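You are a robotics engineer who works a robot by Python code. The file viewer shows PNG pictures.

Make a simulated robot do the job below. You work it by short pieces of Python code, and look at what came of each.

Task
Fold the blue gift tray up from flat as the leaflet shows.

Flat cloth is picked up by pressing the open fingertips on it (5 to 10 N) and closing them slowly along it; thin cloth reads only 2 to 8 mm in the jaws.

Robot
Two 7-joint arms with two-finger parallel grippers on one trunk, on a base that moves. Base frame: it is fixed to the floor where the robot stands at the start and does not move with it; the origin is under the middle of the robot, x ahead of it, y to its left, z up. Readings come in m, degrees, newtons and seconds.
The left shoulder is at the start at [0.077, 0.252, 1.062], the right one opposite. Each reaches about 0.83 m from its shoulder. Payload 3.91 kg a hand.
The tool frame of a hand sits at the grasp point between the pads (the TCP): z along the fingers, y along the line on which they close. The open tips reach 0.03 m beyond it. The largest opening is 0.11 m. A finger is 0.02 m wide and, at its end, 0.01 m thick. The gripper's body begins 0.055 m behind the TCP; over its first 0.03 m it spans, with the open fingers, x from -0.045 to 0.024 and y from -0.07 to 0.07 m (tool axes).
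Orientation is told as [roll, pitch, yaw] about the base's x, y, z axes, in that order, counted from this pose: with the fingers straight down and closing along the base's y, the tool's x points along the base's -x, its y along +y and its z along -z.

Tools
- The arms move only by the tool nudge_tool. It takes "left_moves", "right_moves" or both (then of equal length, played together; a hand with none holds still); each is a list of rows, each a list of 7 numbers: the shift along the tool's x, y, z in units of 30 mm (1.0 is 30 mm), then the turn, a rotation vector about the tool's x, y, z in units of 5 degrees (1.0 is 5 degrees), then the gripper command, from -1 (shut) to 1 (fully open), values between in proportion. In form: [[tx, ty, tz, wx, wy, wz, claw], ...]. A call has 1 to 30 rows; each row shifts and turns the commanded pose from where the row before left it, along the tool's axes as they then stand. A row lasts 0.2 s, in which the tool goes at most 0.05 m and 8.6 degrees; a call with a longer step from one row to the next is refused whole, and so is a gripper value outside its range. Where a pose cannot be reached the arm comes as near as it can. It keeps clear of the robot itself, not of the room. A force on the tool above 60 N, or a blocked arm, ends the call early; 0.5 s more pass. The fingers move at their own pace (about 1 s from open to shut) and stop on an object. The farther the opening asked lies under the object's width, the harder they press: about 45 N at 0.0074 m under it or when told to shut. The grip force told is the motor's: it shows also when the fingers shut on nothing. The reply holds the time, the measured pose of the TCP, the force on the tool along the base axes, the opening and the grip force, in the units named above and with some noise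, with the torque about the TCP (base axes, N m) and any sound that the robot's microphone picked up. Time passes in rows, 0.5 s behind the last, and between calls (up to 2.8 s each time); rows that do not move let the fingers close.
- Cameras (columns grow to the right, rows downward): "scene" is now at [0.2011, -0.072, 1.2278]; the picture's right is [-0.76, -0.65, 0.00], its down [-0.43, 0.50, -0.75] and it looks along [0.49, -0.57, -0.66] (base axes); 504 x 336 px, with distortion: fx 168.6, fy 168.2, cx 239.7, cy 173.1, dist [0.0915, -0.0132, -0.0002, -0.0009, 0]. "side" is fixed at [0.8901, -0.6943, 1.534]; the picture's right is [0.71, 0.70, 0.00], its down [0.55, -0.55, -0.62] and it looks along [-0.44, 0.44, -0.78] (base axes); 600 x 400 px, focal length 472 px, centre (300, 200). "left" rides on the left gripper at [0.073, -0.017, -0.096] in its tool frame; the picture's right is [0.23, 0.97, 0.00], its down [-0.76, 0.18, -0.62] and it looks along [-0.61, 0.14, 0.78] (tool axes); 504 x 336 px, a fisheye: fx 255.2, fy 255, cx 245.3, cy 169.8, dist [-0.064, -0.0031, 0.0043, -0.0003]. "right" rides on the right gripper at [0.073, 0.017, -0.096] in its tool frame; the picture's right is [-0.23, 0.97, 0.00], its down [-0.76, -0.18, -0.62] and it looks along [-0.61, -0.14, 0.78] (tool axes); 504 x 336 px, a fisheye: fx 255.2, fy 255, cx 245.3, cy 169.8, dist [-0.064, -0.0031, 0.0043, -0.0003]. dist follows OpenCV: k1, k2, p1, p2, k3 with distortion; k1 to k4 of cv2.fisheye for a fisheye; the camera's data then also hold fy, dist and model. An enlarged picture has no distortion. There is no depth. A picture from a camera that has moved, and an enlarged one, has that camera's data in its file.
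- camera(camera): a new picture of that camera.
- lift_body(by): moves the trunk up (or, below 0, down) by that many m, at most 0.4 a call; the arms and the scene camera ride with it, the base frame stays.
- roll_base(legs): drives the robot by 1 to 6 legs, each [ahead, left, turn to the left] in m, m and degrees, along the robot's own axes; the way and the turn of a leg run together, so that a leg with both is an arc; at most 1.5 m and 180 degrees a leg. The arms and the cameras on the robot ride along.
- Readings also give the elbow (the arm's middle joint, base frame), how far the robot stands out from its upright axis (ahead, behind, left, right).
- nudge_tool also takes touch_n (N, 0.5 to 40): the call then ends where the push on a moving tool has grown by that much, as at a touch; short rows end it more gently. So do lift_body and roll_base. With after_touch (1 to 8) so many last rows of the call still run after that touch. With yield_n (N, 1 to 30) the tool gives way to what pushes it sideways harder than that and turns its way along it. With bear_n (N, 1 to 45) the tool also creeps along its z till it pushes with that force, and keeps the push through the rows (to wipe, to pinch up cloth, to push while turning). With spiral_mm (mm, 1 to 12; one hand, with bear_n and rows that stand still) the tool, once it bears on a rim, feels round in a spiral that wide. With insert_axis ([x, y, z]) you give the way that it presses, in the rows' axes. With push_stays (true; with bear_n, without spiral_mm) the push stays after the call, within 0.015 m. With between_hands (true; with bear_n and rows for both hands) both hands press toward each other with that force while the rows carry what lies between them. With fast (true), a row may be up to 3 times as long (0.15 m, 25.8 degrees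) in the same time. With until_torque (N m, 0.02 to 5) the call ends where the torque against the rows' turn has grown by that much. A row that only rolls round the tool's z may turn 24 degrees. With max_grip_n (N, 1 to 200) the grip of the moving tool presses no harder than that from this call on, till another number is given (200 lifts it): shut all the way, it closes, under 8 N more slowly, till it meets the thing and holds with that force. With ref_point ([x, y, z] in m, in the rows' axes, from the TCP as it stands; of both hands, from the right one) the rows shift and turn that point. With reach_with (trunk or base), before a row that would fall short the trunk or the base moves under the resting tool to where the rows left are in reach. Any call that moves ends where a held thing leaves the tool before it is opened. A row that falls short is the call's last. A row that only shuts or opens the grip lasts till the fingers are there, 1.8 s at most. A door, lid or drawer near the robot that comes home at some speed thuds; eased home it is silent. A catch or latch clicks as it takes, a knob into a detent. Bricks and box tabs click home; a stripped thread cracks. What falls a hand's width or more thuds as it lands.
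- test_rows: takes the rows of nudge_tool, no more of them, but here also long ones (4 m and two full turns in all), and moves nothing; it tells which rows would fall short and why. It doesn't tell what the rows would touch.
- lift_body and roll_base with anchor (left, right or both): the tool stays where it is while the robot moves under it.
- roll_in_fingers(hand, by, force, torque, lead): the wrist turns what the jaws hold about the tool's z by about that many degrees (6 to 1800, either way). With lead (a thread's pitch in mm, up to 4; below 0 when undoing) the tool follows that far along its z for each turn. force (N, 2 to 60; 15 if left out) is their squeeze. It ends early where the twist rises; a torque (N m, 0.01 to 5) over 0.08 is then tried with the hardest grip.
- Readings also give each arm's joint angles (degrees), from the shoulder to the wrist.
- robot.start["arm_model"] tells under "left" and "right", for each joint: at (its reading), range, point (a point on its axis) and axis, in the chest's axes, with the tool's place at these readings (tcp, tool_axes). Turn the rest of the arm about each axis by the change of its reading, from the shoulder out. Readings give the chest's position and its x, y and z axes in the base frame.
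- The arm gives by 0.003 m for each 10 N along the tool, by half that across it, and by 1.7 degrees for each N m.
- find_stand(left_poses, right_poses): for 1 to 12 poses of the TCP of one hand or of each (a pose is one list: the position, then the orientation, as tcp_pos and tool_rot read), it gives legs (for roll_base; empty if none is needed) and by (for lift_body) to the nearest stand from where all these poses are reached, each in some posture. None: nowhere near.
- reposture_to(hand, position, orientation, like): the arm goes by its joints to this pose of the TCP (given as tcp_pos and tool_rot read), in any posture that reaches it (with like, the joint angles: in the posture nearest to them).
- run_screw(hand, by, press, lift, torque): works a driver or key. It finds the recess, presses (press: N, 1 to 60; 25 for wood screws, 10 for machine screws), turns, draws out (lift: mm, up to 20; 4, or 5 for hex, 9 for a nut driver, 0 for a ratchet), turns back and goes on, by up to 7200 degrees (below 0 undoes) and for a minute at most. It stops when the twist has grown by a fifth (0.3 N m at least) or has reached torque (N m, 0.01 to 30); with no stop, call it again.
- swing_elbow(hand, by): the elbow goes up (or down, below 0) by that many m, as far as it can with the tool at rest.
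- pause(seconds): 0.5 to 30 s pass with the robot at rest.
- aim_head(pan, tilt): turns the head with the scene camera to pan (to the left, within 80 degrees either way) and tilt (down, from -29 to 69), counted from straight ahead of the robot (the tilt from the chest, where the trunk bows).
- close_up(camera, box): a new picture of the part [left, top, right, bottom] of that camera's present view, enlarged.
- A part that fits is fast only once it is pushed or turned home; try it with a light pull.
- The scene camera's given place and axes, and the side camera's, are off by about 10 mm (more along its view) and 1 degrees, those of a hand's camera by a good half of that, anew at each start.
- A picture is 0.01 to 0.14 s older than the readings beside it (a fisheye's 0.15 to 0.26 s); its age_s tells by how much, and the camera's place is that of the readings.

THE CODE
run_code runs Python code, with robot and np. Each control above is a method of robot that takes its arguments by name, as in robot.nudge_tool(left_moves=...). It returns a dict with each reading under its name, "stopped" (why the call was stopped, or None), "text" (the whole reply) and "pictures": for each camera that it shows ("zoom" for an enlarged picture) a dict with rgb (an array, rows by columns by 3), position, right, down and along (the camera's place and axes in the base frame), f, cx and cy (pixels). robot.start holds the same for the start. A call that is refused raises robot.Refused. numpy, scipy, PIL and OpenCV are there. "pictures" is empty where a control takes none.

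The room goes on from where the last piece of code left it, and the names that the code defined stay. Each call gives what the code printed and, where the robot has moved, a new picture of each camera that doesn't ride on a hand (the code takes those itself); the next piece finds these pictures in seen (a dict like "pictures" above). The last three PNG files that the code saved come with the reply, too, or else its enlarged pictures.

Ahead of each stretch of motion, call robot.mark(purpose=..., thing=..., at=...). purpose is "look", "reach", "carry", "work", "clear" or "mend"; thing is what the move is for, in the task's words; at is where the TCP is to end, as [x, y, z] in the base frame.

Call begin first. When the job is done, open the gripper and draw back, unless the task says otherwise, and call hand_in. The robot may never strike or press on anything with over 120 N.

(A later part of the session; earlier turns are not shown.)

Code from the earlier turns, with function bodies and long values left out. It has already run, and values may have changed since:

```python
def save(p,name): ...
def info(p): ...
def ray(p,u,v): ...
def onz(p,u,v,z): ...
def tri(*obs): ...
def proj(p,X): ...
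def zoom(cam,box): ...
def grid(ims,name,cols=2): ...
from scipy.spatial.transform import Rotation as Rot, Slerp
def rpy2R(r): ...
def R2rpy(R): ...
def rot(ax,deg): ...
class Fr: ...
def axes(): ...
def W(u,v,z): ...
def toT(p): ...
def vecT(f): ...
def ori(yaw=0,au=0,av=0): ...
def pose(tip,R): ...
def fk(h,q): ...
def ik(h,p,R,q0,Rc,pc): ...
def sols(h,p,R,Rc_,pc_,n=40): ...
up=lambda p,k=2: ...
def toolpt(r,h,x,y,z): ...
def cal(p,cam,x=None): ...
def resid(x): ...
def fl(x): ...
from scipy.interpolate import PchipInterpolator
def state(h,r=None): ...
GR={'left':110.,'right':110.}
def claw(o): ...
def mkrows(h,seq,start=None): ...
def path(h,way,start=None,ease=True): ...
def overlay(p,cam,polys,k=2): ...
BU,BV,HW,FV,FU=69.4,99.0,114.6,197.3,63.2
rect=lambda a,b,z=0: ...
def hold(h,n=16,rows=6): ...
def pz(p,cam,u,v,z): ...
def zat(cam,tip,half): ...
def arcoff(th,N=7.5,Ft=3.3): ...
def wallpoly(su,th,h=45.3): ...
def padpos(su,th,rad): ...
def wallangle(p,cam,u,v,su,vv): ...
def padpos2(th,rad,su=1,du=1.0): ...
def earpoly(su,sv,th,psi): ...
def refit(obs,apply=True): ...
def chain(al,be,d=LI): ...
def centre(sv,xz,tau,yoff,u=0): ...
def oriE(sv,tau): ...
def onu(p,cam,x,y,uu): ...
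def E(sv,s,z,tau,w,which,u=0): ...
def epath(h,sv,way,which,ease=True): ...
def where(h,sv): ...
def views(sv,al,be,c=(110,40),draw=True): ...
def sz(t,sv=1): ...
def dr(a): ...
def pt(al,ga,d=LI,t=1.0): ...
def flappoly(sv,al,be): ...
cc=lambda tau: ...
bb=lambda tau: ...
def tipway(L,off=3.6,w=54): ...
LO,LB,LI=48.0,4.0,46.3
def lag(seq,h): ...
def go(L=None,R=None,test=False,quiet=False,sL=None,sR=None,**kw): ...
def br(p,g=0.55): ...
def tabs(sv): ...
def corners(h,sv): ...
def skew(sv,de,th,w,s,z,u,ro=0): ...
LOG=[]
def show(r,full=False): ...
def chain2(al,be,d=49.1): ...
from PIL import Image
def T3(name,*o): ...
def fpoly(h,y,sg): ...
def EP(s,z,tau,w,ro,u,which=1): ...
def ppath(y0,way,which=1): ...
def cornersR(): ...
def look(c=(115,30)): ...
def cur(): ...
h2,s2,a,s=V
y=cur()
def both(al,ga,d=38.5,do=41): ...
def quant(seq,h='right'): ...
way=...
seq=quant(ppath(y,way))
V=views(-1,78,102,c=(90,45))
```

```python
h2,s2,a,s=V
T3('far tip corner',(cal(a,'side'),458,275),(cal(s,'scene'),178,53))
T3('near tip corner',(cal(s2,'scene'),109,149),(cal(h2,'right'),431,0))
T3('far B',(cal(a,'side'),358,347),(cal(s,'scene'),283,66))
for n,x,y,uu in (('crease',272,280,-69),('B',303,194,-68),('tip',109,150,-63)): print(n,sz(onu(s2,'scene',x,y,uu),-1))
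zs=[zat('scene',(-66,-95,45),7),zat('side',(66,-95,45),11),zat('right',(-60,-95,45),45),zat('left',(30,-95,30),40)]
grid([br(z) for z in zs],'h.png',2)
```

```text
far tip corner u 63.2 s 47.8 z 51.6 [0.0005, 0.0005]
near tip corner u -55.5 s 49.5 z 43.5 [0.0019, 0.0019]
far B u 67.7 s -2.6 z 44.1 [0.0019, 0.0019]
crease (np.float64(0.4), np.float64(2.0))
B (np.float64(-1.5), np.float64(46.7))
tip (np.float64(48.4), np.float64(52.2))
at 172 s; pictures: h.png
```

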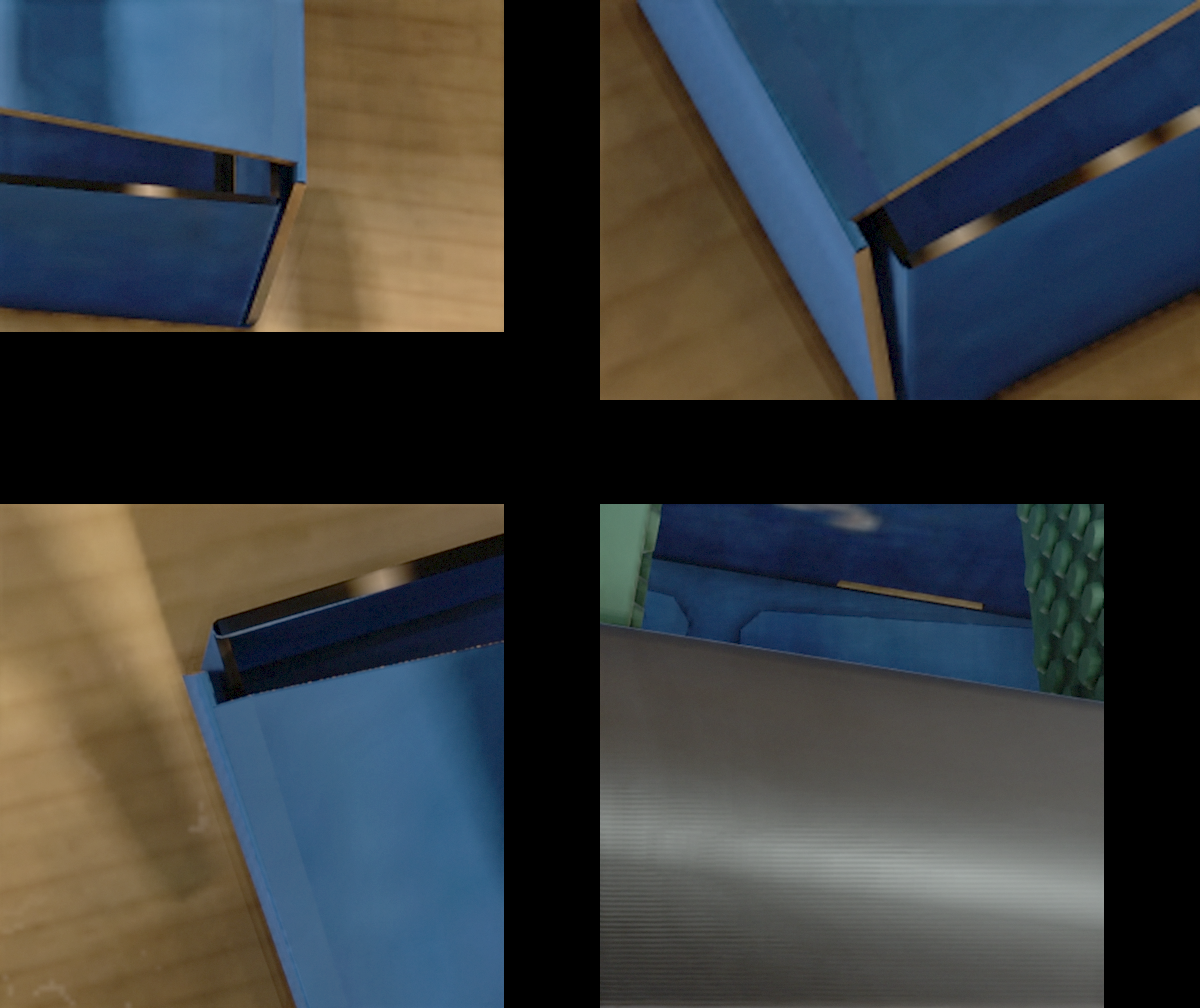

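```python
def curi():
    t,R,w=state('right'); Y=vecT(R[:,1]); tau=np.degrees(np.arctan2(Y[2],Y[1])); q=t+GR['right']/2*Y
    return (BV+q[1],q[2],tau,GR['right'],0,t[0])
y=curi(); print(np.round(y,1))
way=[(2,27.5,49,13,40,0,0),(1,25,44.5,11.5,39.5,0,0),(1,23.5,38,10.5,36.5,0,0),(1,21.5,31.5,10,33,0,0),(1,18,25,9,30,0,0),(1,14,20.5,7,27,0,0),(1,10,17.7,4.5,24,0,0),(1,6,16,1.5,21,0,0),(2,2.5,15,-4,20.5,0,0)]
seq=quant(ppath(y,way,-1)); print([round(float(x[2]),1) for x in seq])
robot.mark(purpose='work',thing='right inner wall of the gift tray, tucked down against the ears',at=pose(*seq[-1][:2])[:3])
last=go(R=lag(seq,'right'),touch_n=12); sR=seq[-1]
cornersR(); V=tabs(-1)
```

```text
[34.5 51.2 15.6 43.1  0.   1. ]
[43.1, 39.9, 39.9, 36.5, 33.0, 29.8, 26.6, 23.4, 23.4, 23.4, 23.4]
t=174.9 stop=None
 l tip [ 1.2 43.8  5. ] rpy [0.1, -25.6, -105.9] F [-1.1  0.2 22. ] M [-0.06  0.15 -0.01] open 0.0309 g 0.1 q [110, 35, -84, 99, 95, -69, -35]
 r tip [  -1.  -101.9   18.6] rpy [-3.2, -0.1, -15.6] F [0.2 9.7 2.6] M [ 0.33  0.06 -0.02] open 0.0247 g 4.4 q [116, 24, -87, 99, 84, -95, 80]
  | right joints allow a turn about the tool's z of: [90.0, -250.0]
inner back [[-10.7, 19.4, 17.3], [8.7, 19.4, 17.3]]
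inner pad [[-10.7, 9.4, 17.9], [8.7, 9.4, 17.9]]
outer pad [[-10.7, -15.3, 19.3], [8.7, -15.2, 19.3]]
outer back [[-10.7, -25.2, 19.8], [8.7, -25.2, 19.8]]
at 175 s; pictures: scene, side, h.png
```

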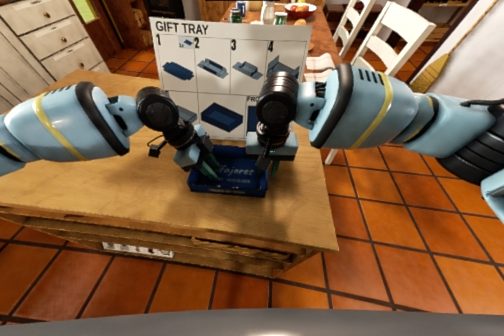

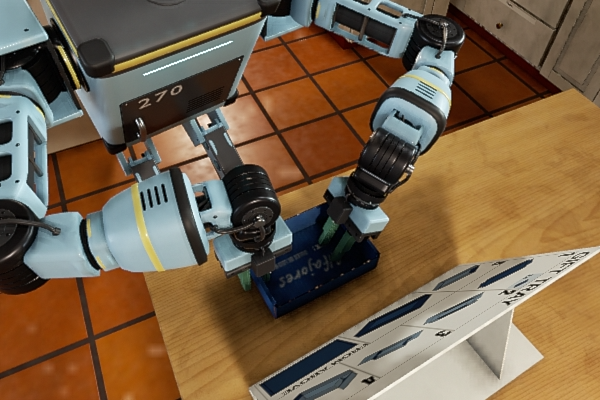

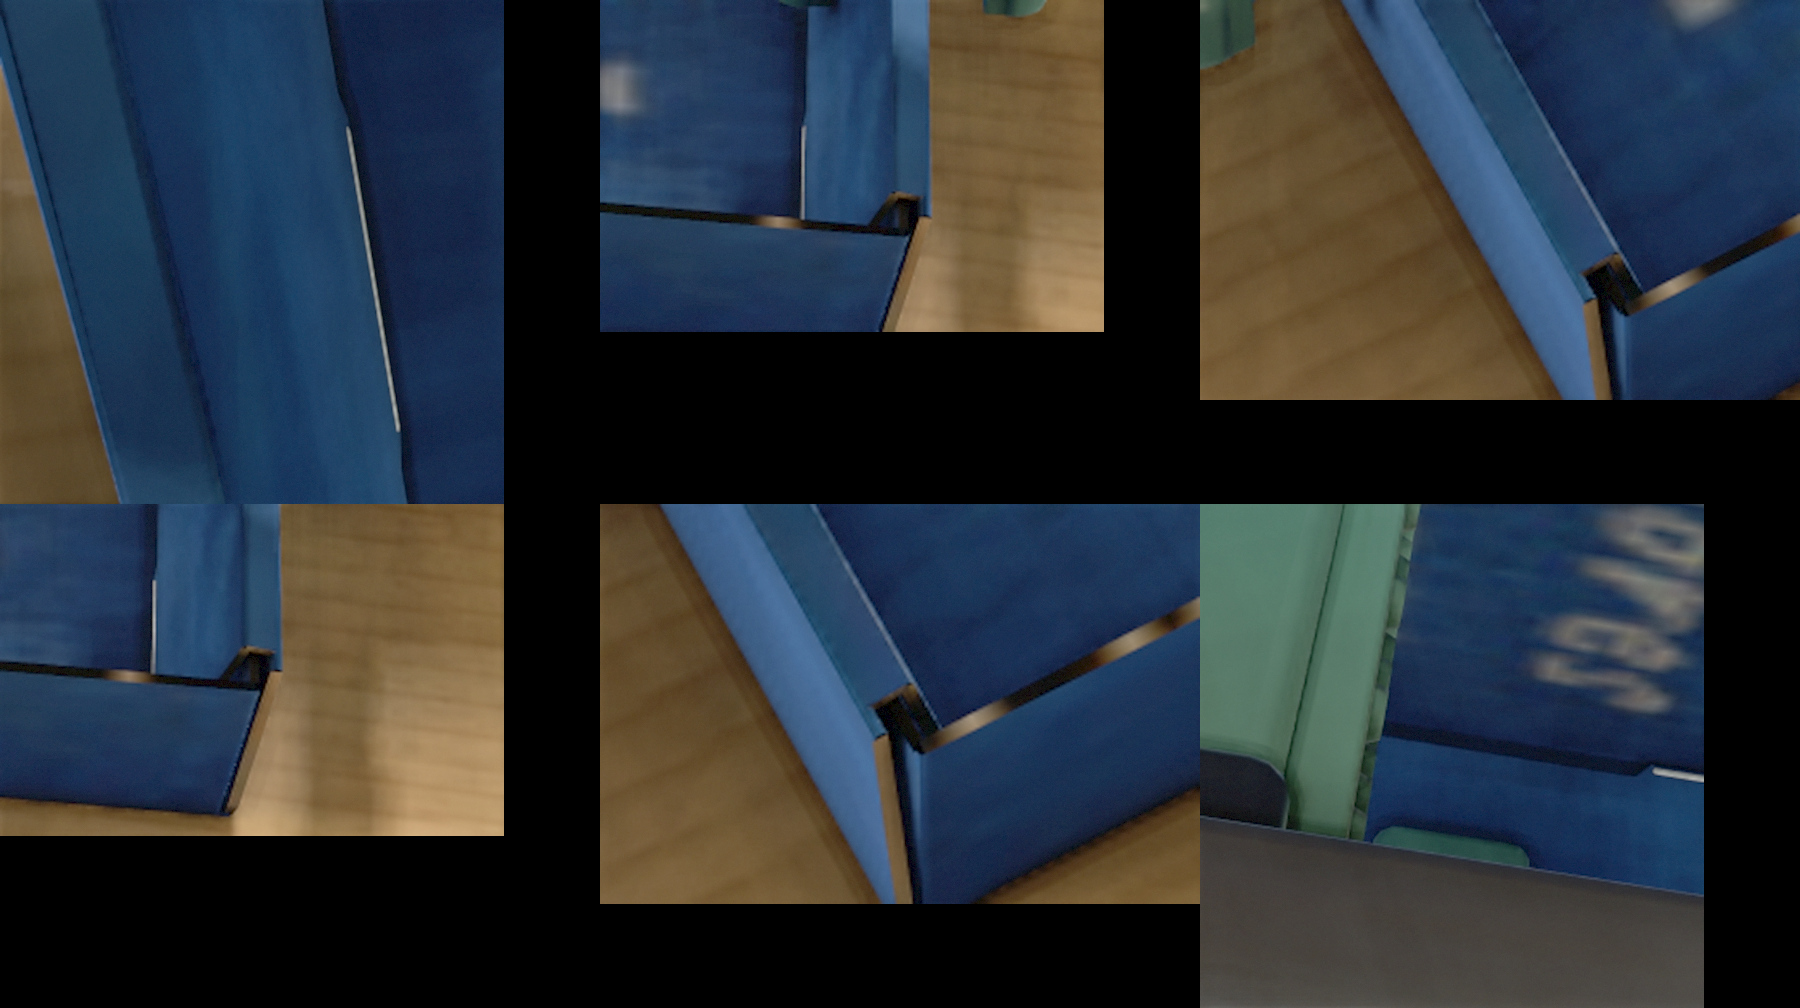

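```python
print('tab',pz(V[0],'right',349,127,1.5),pz(V[0],'right',399,430,1.5),pz(V[1],'scene',204,127,1.5))
import re
def parse(tx):
    d={}
    for l in tx.split('\n'):
        m=re.match(r'([\w ,]+): (.*)',l)
        if m:
            try: d[m.group(1)]=eval(m.group(2))
            except: d[m.group(1)]=m.group(2)
    return d
print(len(LOG))
for tx in LOG[-26:]:
    d=parse(tx)
    try:
        w=d['left_opening']*1000
        cs=[toT(toolpt(d,'left',9.7,y_,30)) for y_ in (-w/2,w/2)]
        print(d['clock'],[fl(np.round([t[0],BV-t[1],t[2]],1)) for t in cs],round(w,1),np.round(vecT(np.array(d['left_contact_force'])),1),d['left_finger_force'],d['left_tool_rot'],[l for l in tx.split('\n') if 'stop' in l.lower() or 'sound' in l.lower()])
    except Exception as e: print('?',e)
```

```text
tab [-44.6378 -87.1457   1.5   ] [-22.8983 -87.4086   1.5   ] [-24.6567 -85.9857   1.5   ]
17
137.8 [[-11.1, 4.3, 22.3], [38.3, -3.9, 54.3]] 59.5 [-0.1 -1.6  0.6] 0.1 [33.9, 15.0, -86.4] []
138.9 [[-10.7, 10.7, 26.7], [38.8, 2.6, 58.7]] 59.5 [-0.1  0.3  0.7] 0.2 [33.9, 15.0, -86.4] []
141.6 [[-16.6, 46.5, 5.5], [14.8, 46.5, 5.6]] 31.4 [ 0.   0.2 -0.2] 0.1 [0.1, -24.8, -105.8] []
142.9 [[-16.2, 45.4, 1.5], [14.7, 45.5, 1.6]] 30.9 [-3.2  2.8 22.1] 0.4 [0.1, -25.4, -105.8] []
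147.6 [[-16.0, 45.4, 1.6], [14.9, 45.5, 1.6]] 30.9 [-5.6  2.3 22.3] 0.4 [0.0, -25.4, -105.8] []
149.0 [[-15.9, 45.4, 1.6], [15.0, 45.5, 1.6]] 30.9 [-4.4  2.  22.6] 0.6 [0.0, -25.4, -105.9] []
149.9 [[-15.9, 45.5, 1.6], [15.0, 45.7, 1.6]] 30.9 [-4.9  3.  24.5] 0.3 [0.0, -25.5, -105.9] []
151.0 [[-15.8, 45.5, 1.5], [15.1, 45.6, 1.6]] 30.9 [-4.   3.3 22.5] 0.4 [0.1, -25.4, -105.9] []
152.2 [[-15.8, 45.4, 1.5], [15.1, 45.6, 1.6]] 30.9 [-5.   2.9 21.4] 0.5 [0.1, -25.3, -105.9] []
154.5 [[-15.7, 45.5, 1.5], [15.2, 45.6, 1.6]] 30.9 [-4.3  3.1 23.3] 0.4 [0.1, -25.4, -105.9] []
158.2 [[-15.6, 45.4, 1.5], [15.3, 45.6, 1.6]] 30.9 [-4.1  2.3 23. ] 0.5 [0.1, -25.4, -105.9] []
159.9 [[-14.5, 46.3, 0.7], [16.4, 46.4, 0.8]] 30.9 [-3.4  2.2 22.3] 0.0 [0.1, -25.4, -105.9] []
162.4 [[-14.5, 46.3, 0.7], [16.4, 46.4, 0.8]] 30.9 [-2.9  1.9 22.2] 0.4 [0.1, -25.4, -105.9] []
166.0 [[-14.4, 46.2, 0.7], [16.5, 46.4, 0.8]] 30.9 [-2.1  2.5 22.1] 0.4 [0.1, -25.4, -105.9] []
169.1 [[-14.3, 46.2, 0.7], [16.6, 46.3, 0.8]] 30.9 [-2.3  3.2 21.4] 0.1 [0.1, -25.4, -105.9] []
172.2 [[-14.2, 46.3, 0.8], [16.7, 46.4, 0.8]] 30.9 [-1.6  3.1 22.2] 0.3 [0.1, -25.6, -105.9] []
174.9 [[-14.2, 46.4, 0.8], [16.7, 46.5, 0.8]] 30.9 [-1.1  0.2 22. ] 0.1 [0.1, -25.6, -105.9] []
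at 175 s; pictures: none, as the robot has not moved
```

```python
t,R,w=sR; q=t+w/2*vecT(R[:,1]); print('commanded inner edge',BV+q[1],q[2])
yc=(2.5,15,-4,20.5,0,0)
seq=ppath(yc,[(4,-3.5,15.5,-5,20.5,0,0)],-1); seq=[(t,R,GR['right']) for t,R,_ in seq]
robot.mark(purpose='work',thing='right inner wall of the gift tray, pressed out against the ears',at=pose(*seq[-1][:2])[:3])
last=go(R=seq,sR=sR,touch_n=8); sR=seq[-1]
cornersR(); V=tabs(-1)
```

```text
commanded inner edge 3.9464678728767524 14.898853113071018
t=176.4 stop=stopped in row 4 (right hand): the force on the tool changed by as much as was asked; the commanded pose now lies on the row's line, as far along as the tool got
 l tip [ 1.  42.8  4.8] rpy [0.1, -25.7, -105.9] F [-0.6  0.3 21.7] M [-0.08  0.15  0.  ] open 0.0309 g 0.4 q [110, 35, -84, 99, 95, -69, -35]
 r tip [   0.5 -107.7   18.6] rpy [-4.5, -0.2, -15.4] F [-0.3  2.3  1.3] M [0.09 0.02 0.  ] open 0.0239 g 0.8 q [117, 24, -87, 99, 84, -96, 80]
  | right joints allow a turn about the tool's z of: [90.0, -250.0]
  | stopped in row 4 (right hand): the force on the tool changed by as much as was asked; the commanded pose now lies on the row's line, as far along as the tool got
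  ** stopped in row 4 (right hand) the force on the tool changed by as much as was asked; the commanded pose now lies on the row's line, as far along as the tool got
inner back [[-9.3, 13.1, 16.9], [10.1, 13.2, 16.9]]
inner pad [[-9.2, 3.2, 17.7], [10.2, 3.2, 17.7]]
outer pad [[-9.1, -20.7, 19.5], [10.3, -20.6, 19.6]]
outer back [[-9.1, -30.6, 20.3], [10.3, -30.5, 20.4]]
at 176 s; pictures: scene, side, h.png
```

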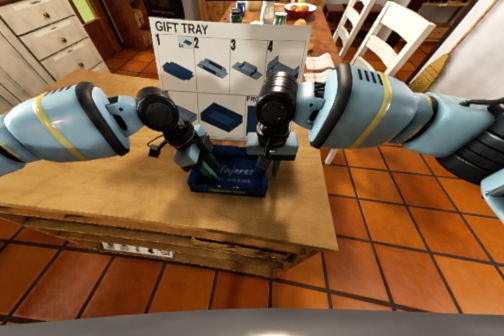

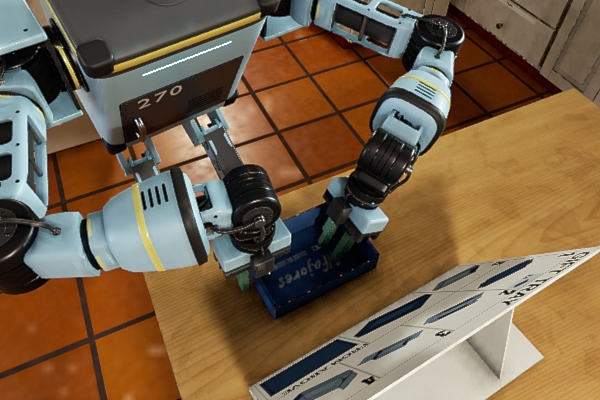

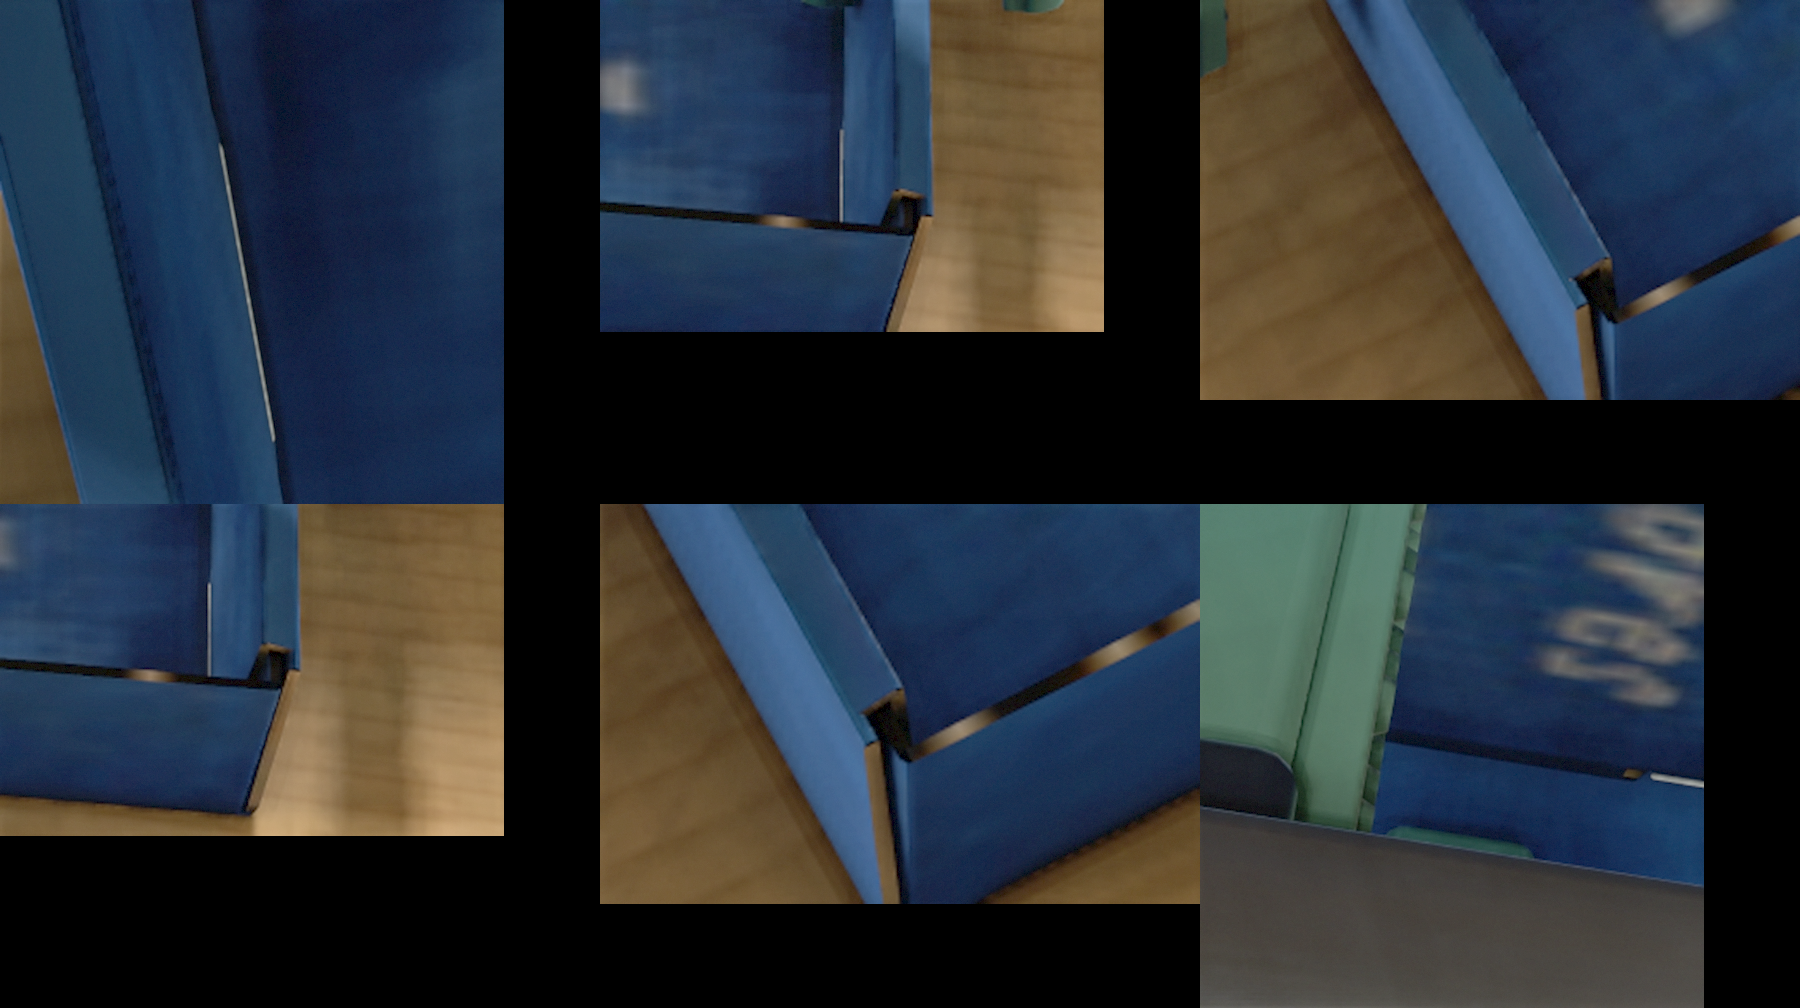

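```python
print('tab',pz(V[0],'right',221,145,1.5),pz(V[0],'right',273,440,1.5),pz(V[1],'scene',242,130,1.5))
print('near foot',pz(V[3],'scene',250,308,0))
print('near B',sz(onu(V[3],'scene',297,166,-68),-1),'B2',sz(onu(V[3],'scene',266,142,-63),-1))
for n,x,y in (('far B',277,236),('far B2',300,185)): print(n,sz(onu(V[4],'side',x,y,68 if n=='far B' else 63),-1))
def spath(y0,way,sv=-1):
    ts=[0]; Y=[list(y0)]
    for n,*y in way: ts.append(ts[-1]+n); Y.append(y)
    Y=np.array(Y,float); f=PchipInterpolator([-1]+ts+[ts[-1]+1],np.vstack([Y[0],Y,Y[-1]]))
    return [skew(sv,*f(k)) for k in range(1,ts[-1]+1)]
t,R,w=skew(-1,0,4.5,23.9,3.2,17.7,-9.2,0); print(t,state('right')[0],np.degrees(Rot.from_matrix(R.T@state('right')[1]).magnitude()))
def rep(seq):
    for t,R,w in seq:
        X,Y,Z=[vecT(R[:,i]) for i in range(3)]
        c=lambda y,x,z=0: (lambda q:(round(q[0]),round(BV+q[1],1),round(q[2],1)))(t+y*Y+x*X-z*Z)
        print(round(w),'in',c(w/2,9.7),c(w/2,-9.7),'up40',c(w/2,9.7,35),'out',c(-w/2,9.7),c(-w/2,-9.7),c(-w/2-10,9.7),c(-w/2-10,-9.7))
for ro in (16,-16):
    print(ro); rep([skew(-1,81,33,60,3.3,24,-10.5,ro)])
print(last['left_tcp_pos'])
```

```text
tab [-45.9162 -95.9093   1.5   ] [-24.3537 -96.0722   1.5   ] [-24.7042 -93.3404   1.5   ]
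near foot [ -67.5117 -100.4049    0.    ]
near B (np.float64(-2.2), np.float64(46.4)) B2 (np.float64(2.2), np.float64(44.5))
far B (np.float64(-1.6), np.float64(43.0))
far B2 (np.float64(3.4), np.float64(40.3))
[   0.5    -107.7132   18.6376] [   0.5213 -107.7062   18.6258] 0.3060675595300509
16
60 in (-10, np.float64(3.3), np.float64(24.0)) (-5, np.float64(21.3), np.float64(19.5)) up40 (-27, np.float64(15.7), np.float64(52.2)) out (39, np.float64(-4.6), np.float64(56.7)) (45, np.float64(13.4), np.float64(52.2)) (47, np.float64(-5.9), np.float64(62.1)) (53, np.float64(12.1), np.float64(57.6))
-16
60 in (-10, np.float64(3.3), np.float64(24.0)) (-10, np.float64(22.2), np.float64(28.5)) up40 (-30, np.float64(-3.4), np.float64(52.2)) out (39, np.float64(-4.6), np.float64(56.7)) (39, np.float64(14.3), np.float64(61.2)) (47, np.float64(-5.9), np.float64(62.1)) (48, np.float64(13.0), np.float64(66.6))
[0.6045, -0.327, 0.8321]
at 176 s; pictures: none, as the robot has not moved
```

```python
y=(0,4.5,GR['right'],3.2,17.7,-9.2,0)
P=[(2,8,8,29,3.0,18,-9.4,2),(1,15,11.5,36,2.9,18.5,-9.6,4),(1,22,15,43,2.8,19,-9.8,6),(1,29,19,50,2.8,20,-10,8),(1,36,23,56,2.8,22,-10,10),(1,43,27,60,2.8,24,-10,12),(1,50,31,60,2.8,25.5,-10,13.5),(1,57.5,33,60,2.8,26,-10,15),(1,65,33,60,2.8,25.5,-10,15.5),(1,73,33,60,2.8,24.5,-10,16),(2,81,33,60,2.8,22,-10,16)]
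seq=spath(y,P)
for t,R,w in seq:
    X,Y,Z=[vecT(R[:,i]) for i in range(3)]
    c=lambda y,x,z=0: (lambda q:fl(np.round((q[0],BV+q[1],q[2]),1)))(t+y*Y+x*X-z*Z)
    print(round(w),'in',c(w/2,9.7),c(w/2,-9.7),'up',c(w/2,9.7,33),'out',c(-w/2,9.7),c(-w/2,-9.7),c(-w/2,-9.7,15))
seqR=lag(seq,'right')
go(R=seqR,test=True); rows=np.array(mkrows('right',seqR)); print(np.round(np.linalg.norm(rows[:,3:6],axis=1)*5,1),np.round(np.linalg.norm(rows[:,:3],axis=1)*30,1))
```

```text
25 in [-9.3, 3.1, 17.8] [10.1, 4.0, 17.6] up [-9.0, 6.4, 50.6] out [-8.1, -21.9, 20.3] [11.3, -21.0, 20.0] [11.4, -19.5, 35.0]
29 in [-9.4, 3.0, 18.0] [9.8, 5.6, 17.3] up [-8.9, 7.7, 50.7] out [-5.4, -25.4, 22.0] [13.8, -22.8, 21.4] [14.0, -20.7, 36.2]
36 in [-9.6, 2.9, 18.5] [9.2, 7.6, 17.2] up [-9.1, 9.8, 50.8] out [-0.5, -31.2, 25.7] [18.3, -26.4, 24.4] [18.5, -23.3, 39.0]
43 in [-9.8, 2.8, 19.0] [8.3, 9.5, 17.0] up [-9.8, 12.0, 50.7] out [5.8, -35.7, 30.1] [23.8, -29.0, 28.2] [23.9, -24.8, 42.6]
50 in [-10.0, 2.8, 20.0] [7.2, 11.3, 17.4] up [-11.1, 14.3, 50.9] out [12.9, -38.5, 36.3] [30.1, -30.0, 33.7] [29.6, -24.8, 47.8]
56 in [-10.0, 2.8, 22.0] [6.2, 13.0, 18.9] up [-12.8, 16.4, 51.9] out [20.3, -38.9, 43.9] [36.5, -28.7, 40.8] [35.2, -22.5, 54.4]
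60 in [-10.0, 2.8, 24.0] [5.1, 14.4, 20.4] up [-15.0, 18.2, 52.8] out [26.5, -36.3, 51.2] [41.6, -24.7, 47.6] [39.3, -17.7, 60.7]
60 in [-10.0, 2.8, 25.5] [3.9, 15.8, 21.6] up [-17.7, 19.3, 53.0] out [29.4, -30.3, 56.4] [43.3, -17.3, 52.5] [39.8, -9.8, 65.0]
60 in [-10.0, 2.8, 26.0] [2.4, 17.1, 21.8] up [-20.1, 19.3, 52.7] out [32.4, -24.2, 58.7] [44.8, -9.9, 54.5] [40.2, -2.4, 66.6]
60 in [-10.0, 2.8, 25.5] [0.5, 18.5, 21.2] up [-22.0, 18.1, 52.2] out [35.6, -18.5, 58.2] [46.1, -2.7, 53.8] [40.6, 4.2, 66.0]
60 in [-10.0, 2.8, 24.5] [-1.8, 19.8, 20.0] up [-23.9, 16.5, 51.1] out [38.1, -11.9, 57.2] [46.4, 5.1, 52.7] [40.1, 11.3, 64.8]
60 in [-10.0, 2.8, 23.0] [-3.4, 20.5, 18.5] up [-25.1, 15.2, 49.6] out [39.3, -7.3, 55.7] [45.9, 10.3, 51.2] [39.0, 16.0, 63.3]
60 in [-10.0, 2.8, 22.0] [-4.2, 20.8, 17.5] up [-25.6, 14.5, 48.6] out [39.7, -5.1, 54.7] [45.5, 12.9, 50.2] [38.4, 18.2, 62.3]
every row is in reach
[2.8 5.8 7.8 7.7 7.8 7.7 7.6 7.6 7.1 7.2 7.7 5.4 2.6 0. ] [0.9 1.6 2.6 2.9 3.6 4.7 5.  5.4 4.  2.8 3.1 2.5 1.4 0. ]
at 176 s; pictures: scene, side
```

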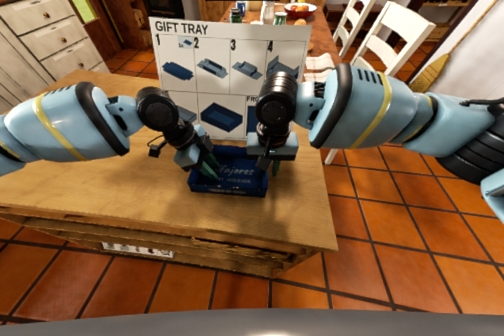

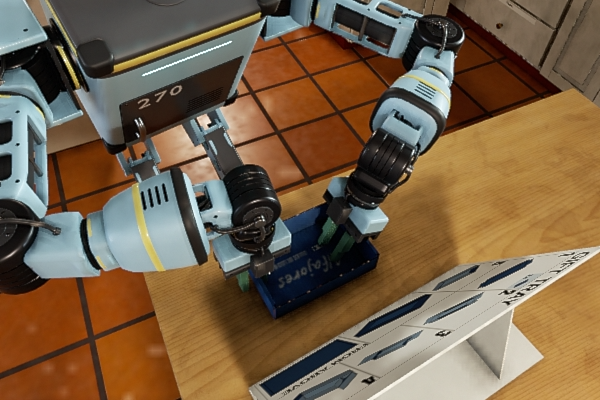

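```python
P=[(2,8,8,29,3.0,18,-9.4,2),(1,15,11.5,36,2.9,18.5,-9.6,4),(1,22,15,43,2.8,19,-9.8,6),(1,29,19,50,2.8,20.5,-10,8),(1,36,23,56,2.8,22.5,-10,10),(1,43,27,60,2.8,24.5,-10,12),(1,50,31,60,2.8,26,-10,13.5),(1,57.5,33,60,2.8,26.5,-10,15),(1,65,33,60,2.8,26.5,-10,15.5),(1,73,33,60,2.8,25.5,-10,16),(2,81,33,60,2.8,23.5,-10,16)]
seq=spath(y,P); seq=[(t,R,(w if i>0 else GR['right'])) for i,(t,R,w) in enumerate(seq)]
robot.mark(purpose='reach',thing='top of the right end wall of the gift tray',at=pose(*seq[-1][:2])[:3])
last=go(R=lag(seq,'right'),touch_n=12); sR=seq[-1]
cornersR(); V=tabs(-1)
```

```text
t=179.5 stop=None
 l tip [ 1.1 42.8  4.8] rpy [0.1, -25.7, -105.9] F [-1.4 -0.1 22.8] M [-0.1   0.17 -0.03] open 0.0309 g 0.5 q [110, 35, -84, 98, 94, -69, -35]
 r tip [ 16.  -92.1  35.5] rpy [-33.9, 13.7, 56.1] F [ 0.   1.4 -0.6] M [0.06 0.01 0.  ] open 0.0601 g 0.2 q [137, 7, -115, 104, 75, -92, 26]
  | right joints allow a turn about the tool's z of: [150.0, -200.0]
inner back [[-20.2, 3.4, 16.1], [-14.3, 21.3, 11.5]]
inner pad [[-11.9, 2.0, 21.6], [-6.0, 19.9, 17.0]]
outer pad [[38.0, -6.1, 54.1], [43.9, 11.8, 49.5]]
outer back [[46.3, -7.4, 59.5], [52.2, 10.5, 54.9]]
at 180 s; pictures: scene, side, h.png
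```

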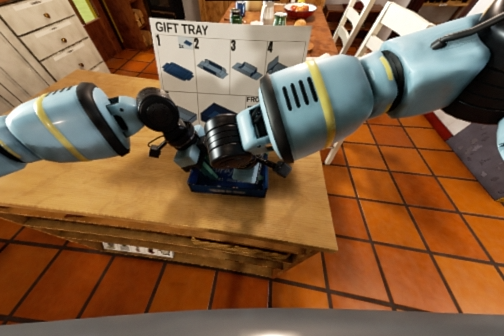

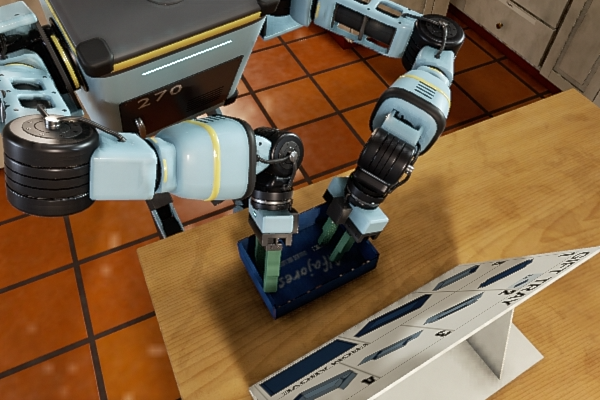

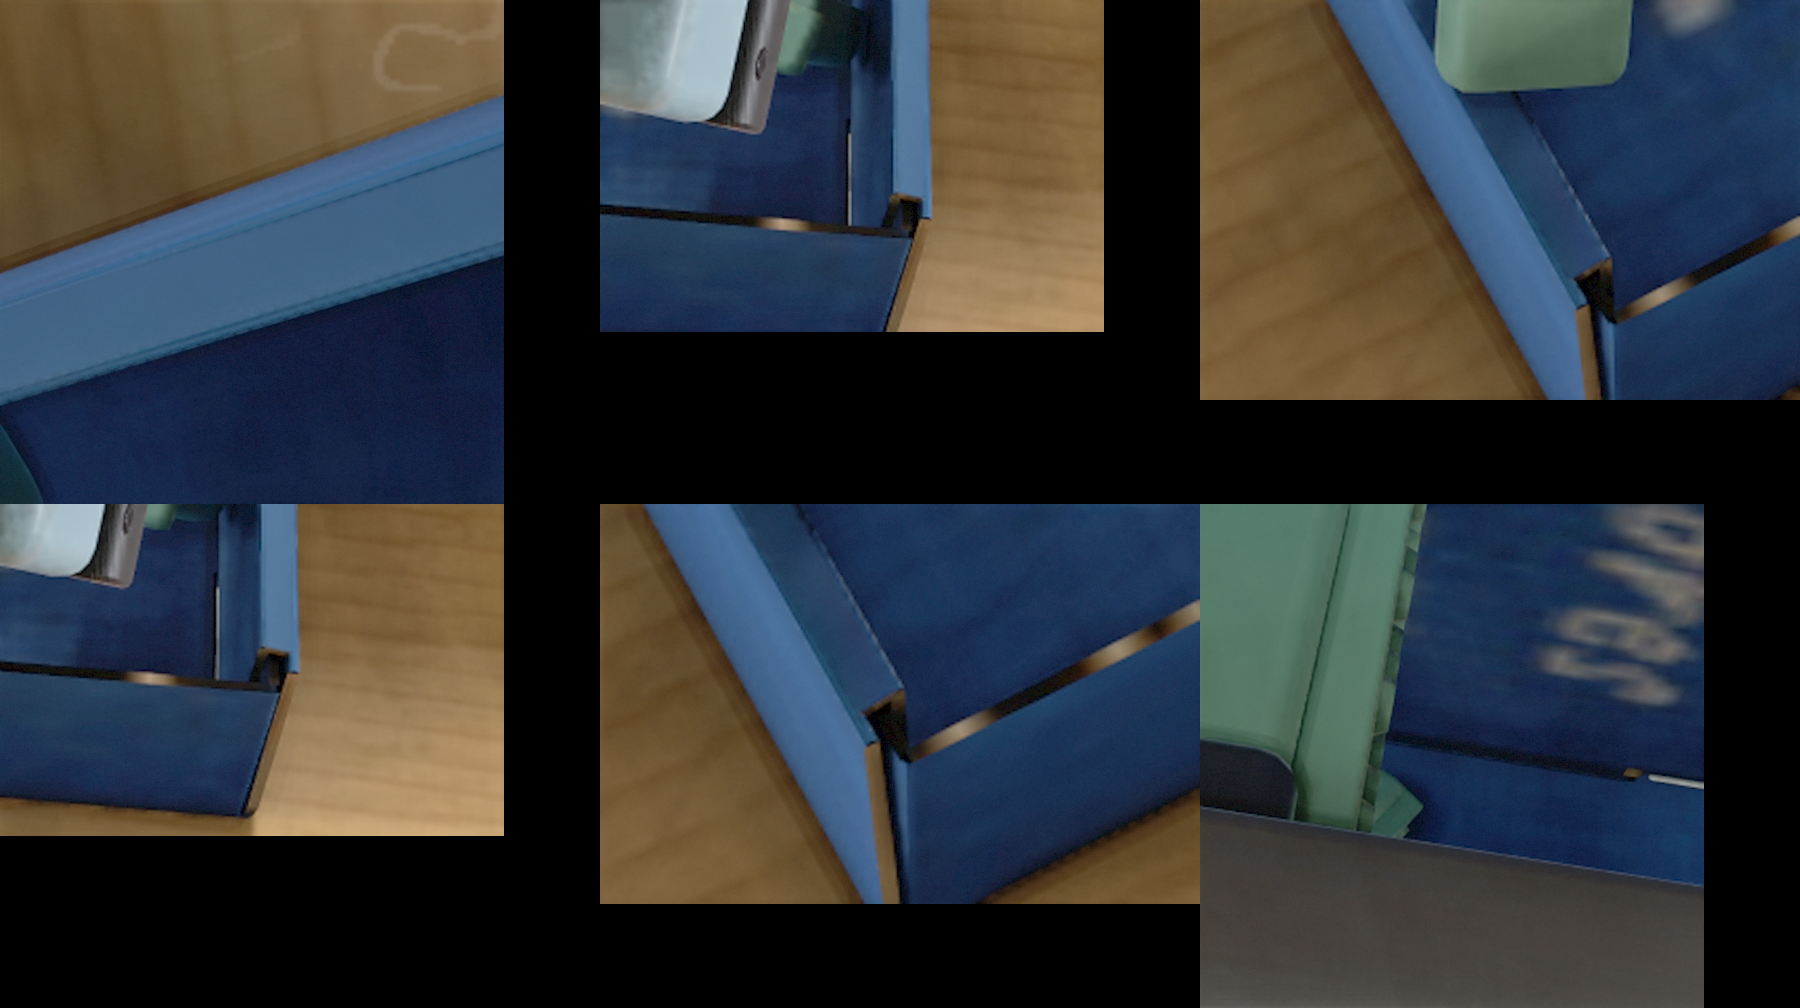

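```python
t,R,w=sR
seq=[(t+np.array([0,-1.5,-16])*k,R,w) for k in np.linspace(0,1,7)[1:]]
robot.mark(purpose='work',thing='tabs of the right end wall, pressed into their slots',at=pose(*seq[-1][:2])[:3])
last=go(R=seq,sR=sR,touch_n=22); sR=seq[-1]
cornersR(); V=tabs(-1); print(last['text'])
```

```text
t=180.9 stop=None
 l tip [ 1.1 42.8  4.8] rpy [0.4, -25.6, -106.0] F [ 1.4 -0.6 20.5] M [-0.14  0.14 -0.03] open 0.0309 g 0.1 q [110, 35, -84, 98, 94, -69, -35]
 r tip [ 15.6 -90.8  29.6] rpy [-35.6, 13.5, 56.0] F [-3.   1.1 20.4] M [-0.36 -0.75  0.01] open 0.0612 g 4.4 q [136, 6, -115, 104, 73, -92, 28]
  | right joints allow a turn about the tool's z of: [150.0, -200.0]
  | heard: click, click
  ** heard click, click
inner back [[-20.4, 4.4, 8.9], [-14.5, 22.3, 4.4]]
inner pad [[-12.3, 3.1, 14.6], [-6.3, 21.0, 10.0]]
outer pad [[37.6, -4.6, 49.2], [43.5, 13.3, 44.7]]
outer back [[45.7, -5.9, 54.9], [51.7, 12.0, 50.3]]
clock: 180.9
left_tcp_pos: [0.6045, -0.327, 0.8321]
left_tool_rot: [0.4, -25.6, -106.0]
left_contact_force: [1.2, -1.0, 20.5]
left_still pressing with: 22
left_torque: [-0.1, 0.17, -0.03]
left_opening: 0.0309
left_finger_force: 0.1
left_joint angles: [110.1, 34.6, -84.3, 98.4, 94.4, -68.7, -35.4]
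left_elbow: [0.514, 0.0382, 1.0065]
right_tcp_pos: [0.5678, -0.4576, 0.8536]
right_tool_rot: [-35.6, 13.5, 56.0]
right_contact_force: [-2.6, 1.9, 20.4]
right_torque: [-0.55, -0.62, 0.01]
right_opening: 0.0612
right_finger_force: 4.4
right_joint angles: [136.3, 6.5, -115.4, 104.5, 73.1, -92.3, 27.9]
right_elbow: [0.4331, -0.64, 1.1359]
right joints allow a turn about the tool's z of: [150.0, -200.0]
trunk travel left (down, up): [-0.326, 0.188]
robot x, y, heading: [0.0822, -0.3078, -10.1]
stands out: [0.579, 0.313, 0.484, 0.331]
chest position: [0.1391, -0.3199, 1.0753]
chest axes: [[0.8356, -0.1465, -0.5295], [0.1727, 0.985, 0.0], [0.5216, -0.0914, 0.8483]]
head pan, tilt: [0.0, 55.0]
heard: click, click
at 181 s; pictures: scene, side, h.png
```

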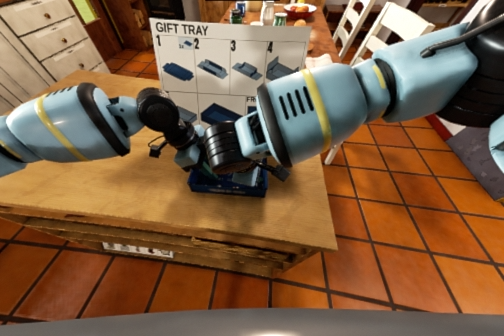

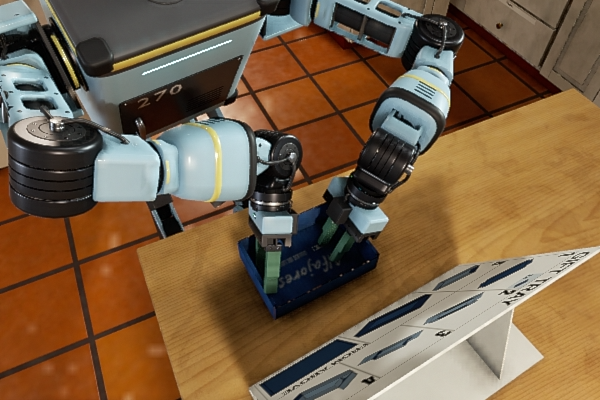

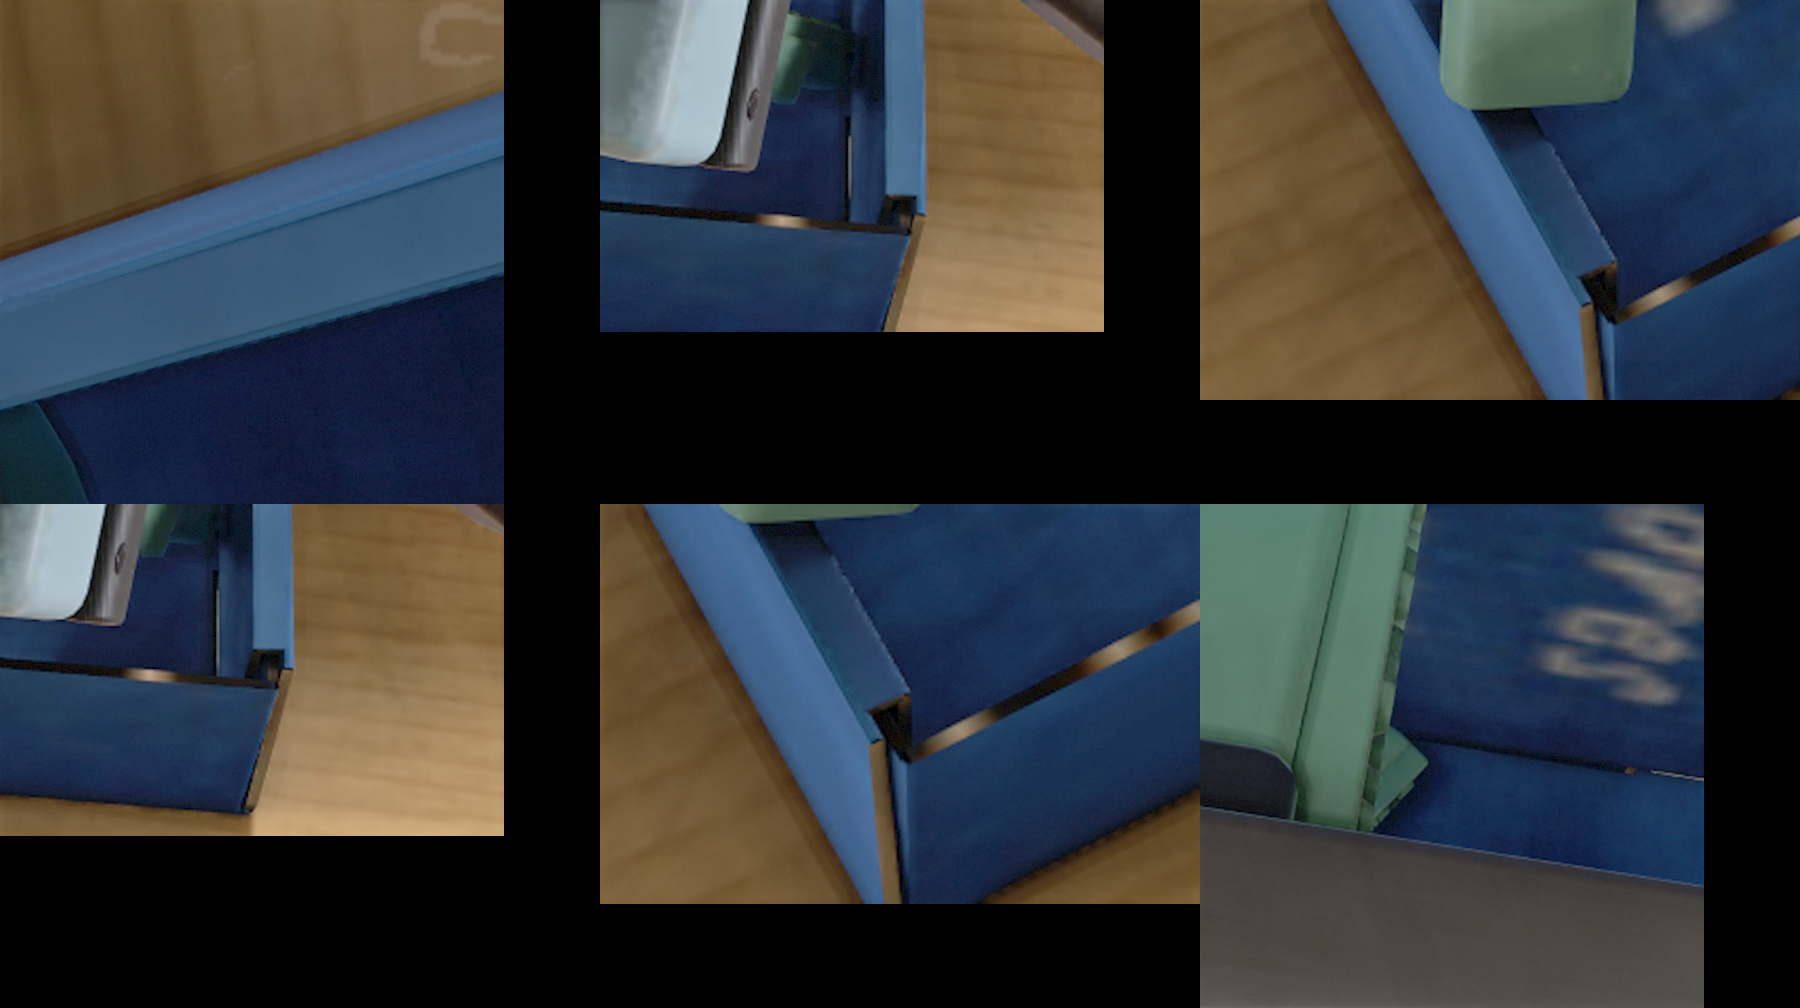

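```python
zs=[zat('scene',(-45,96,25),8),zat('scene',(35,96,5),8),zat('side',(-36,96,5),12),zat('side',(36,96,5),12),zat('side',(66,97,42),9),zat('left',(0,96,20),110)]
grid([br(z) for z in zs],'h.png',3)
Image.fromarray(br(robot.camera(camera='left')['pictures']['left'])['rgb']).resize((1008,672),Image.LANCZOS).save('s.png')
Image.fromarray(br(robot.camera(camera='right')['pictures']['right'])['rgb']).resize((1008,672),Image.LANCZOS).save('t.png')
```

```text
at 181 s; pictures: h.png, s.png, t.png
```

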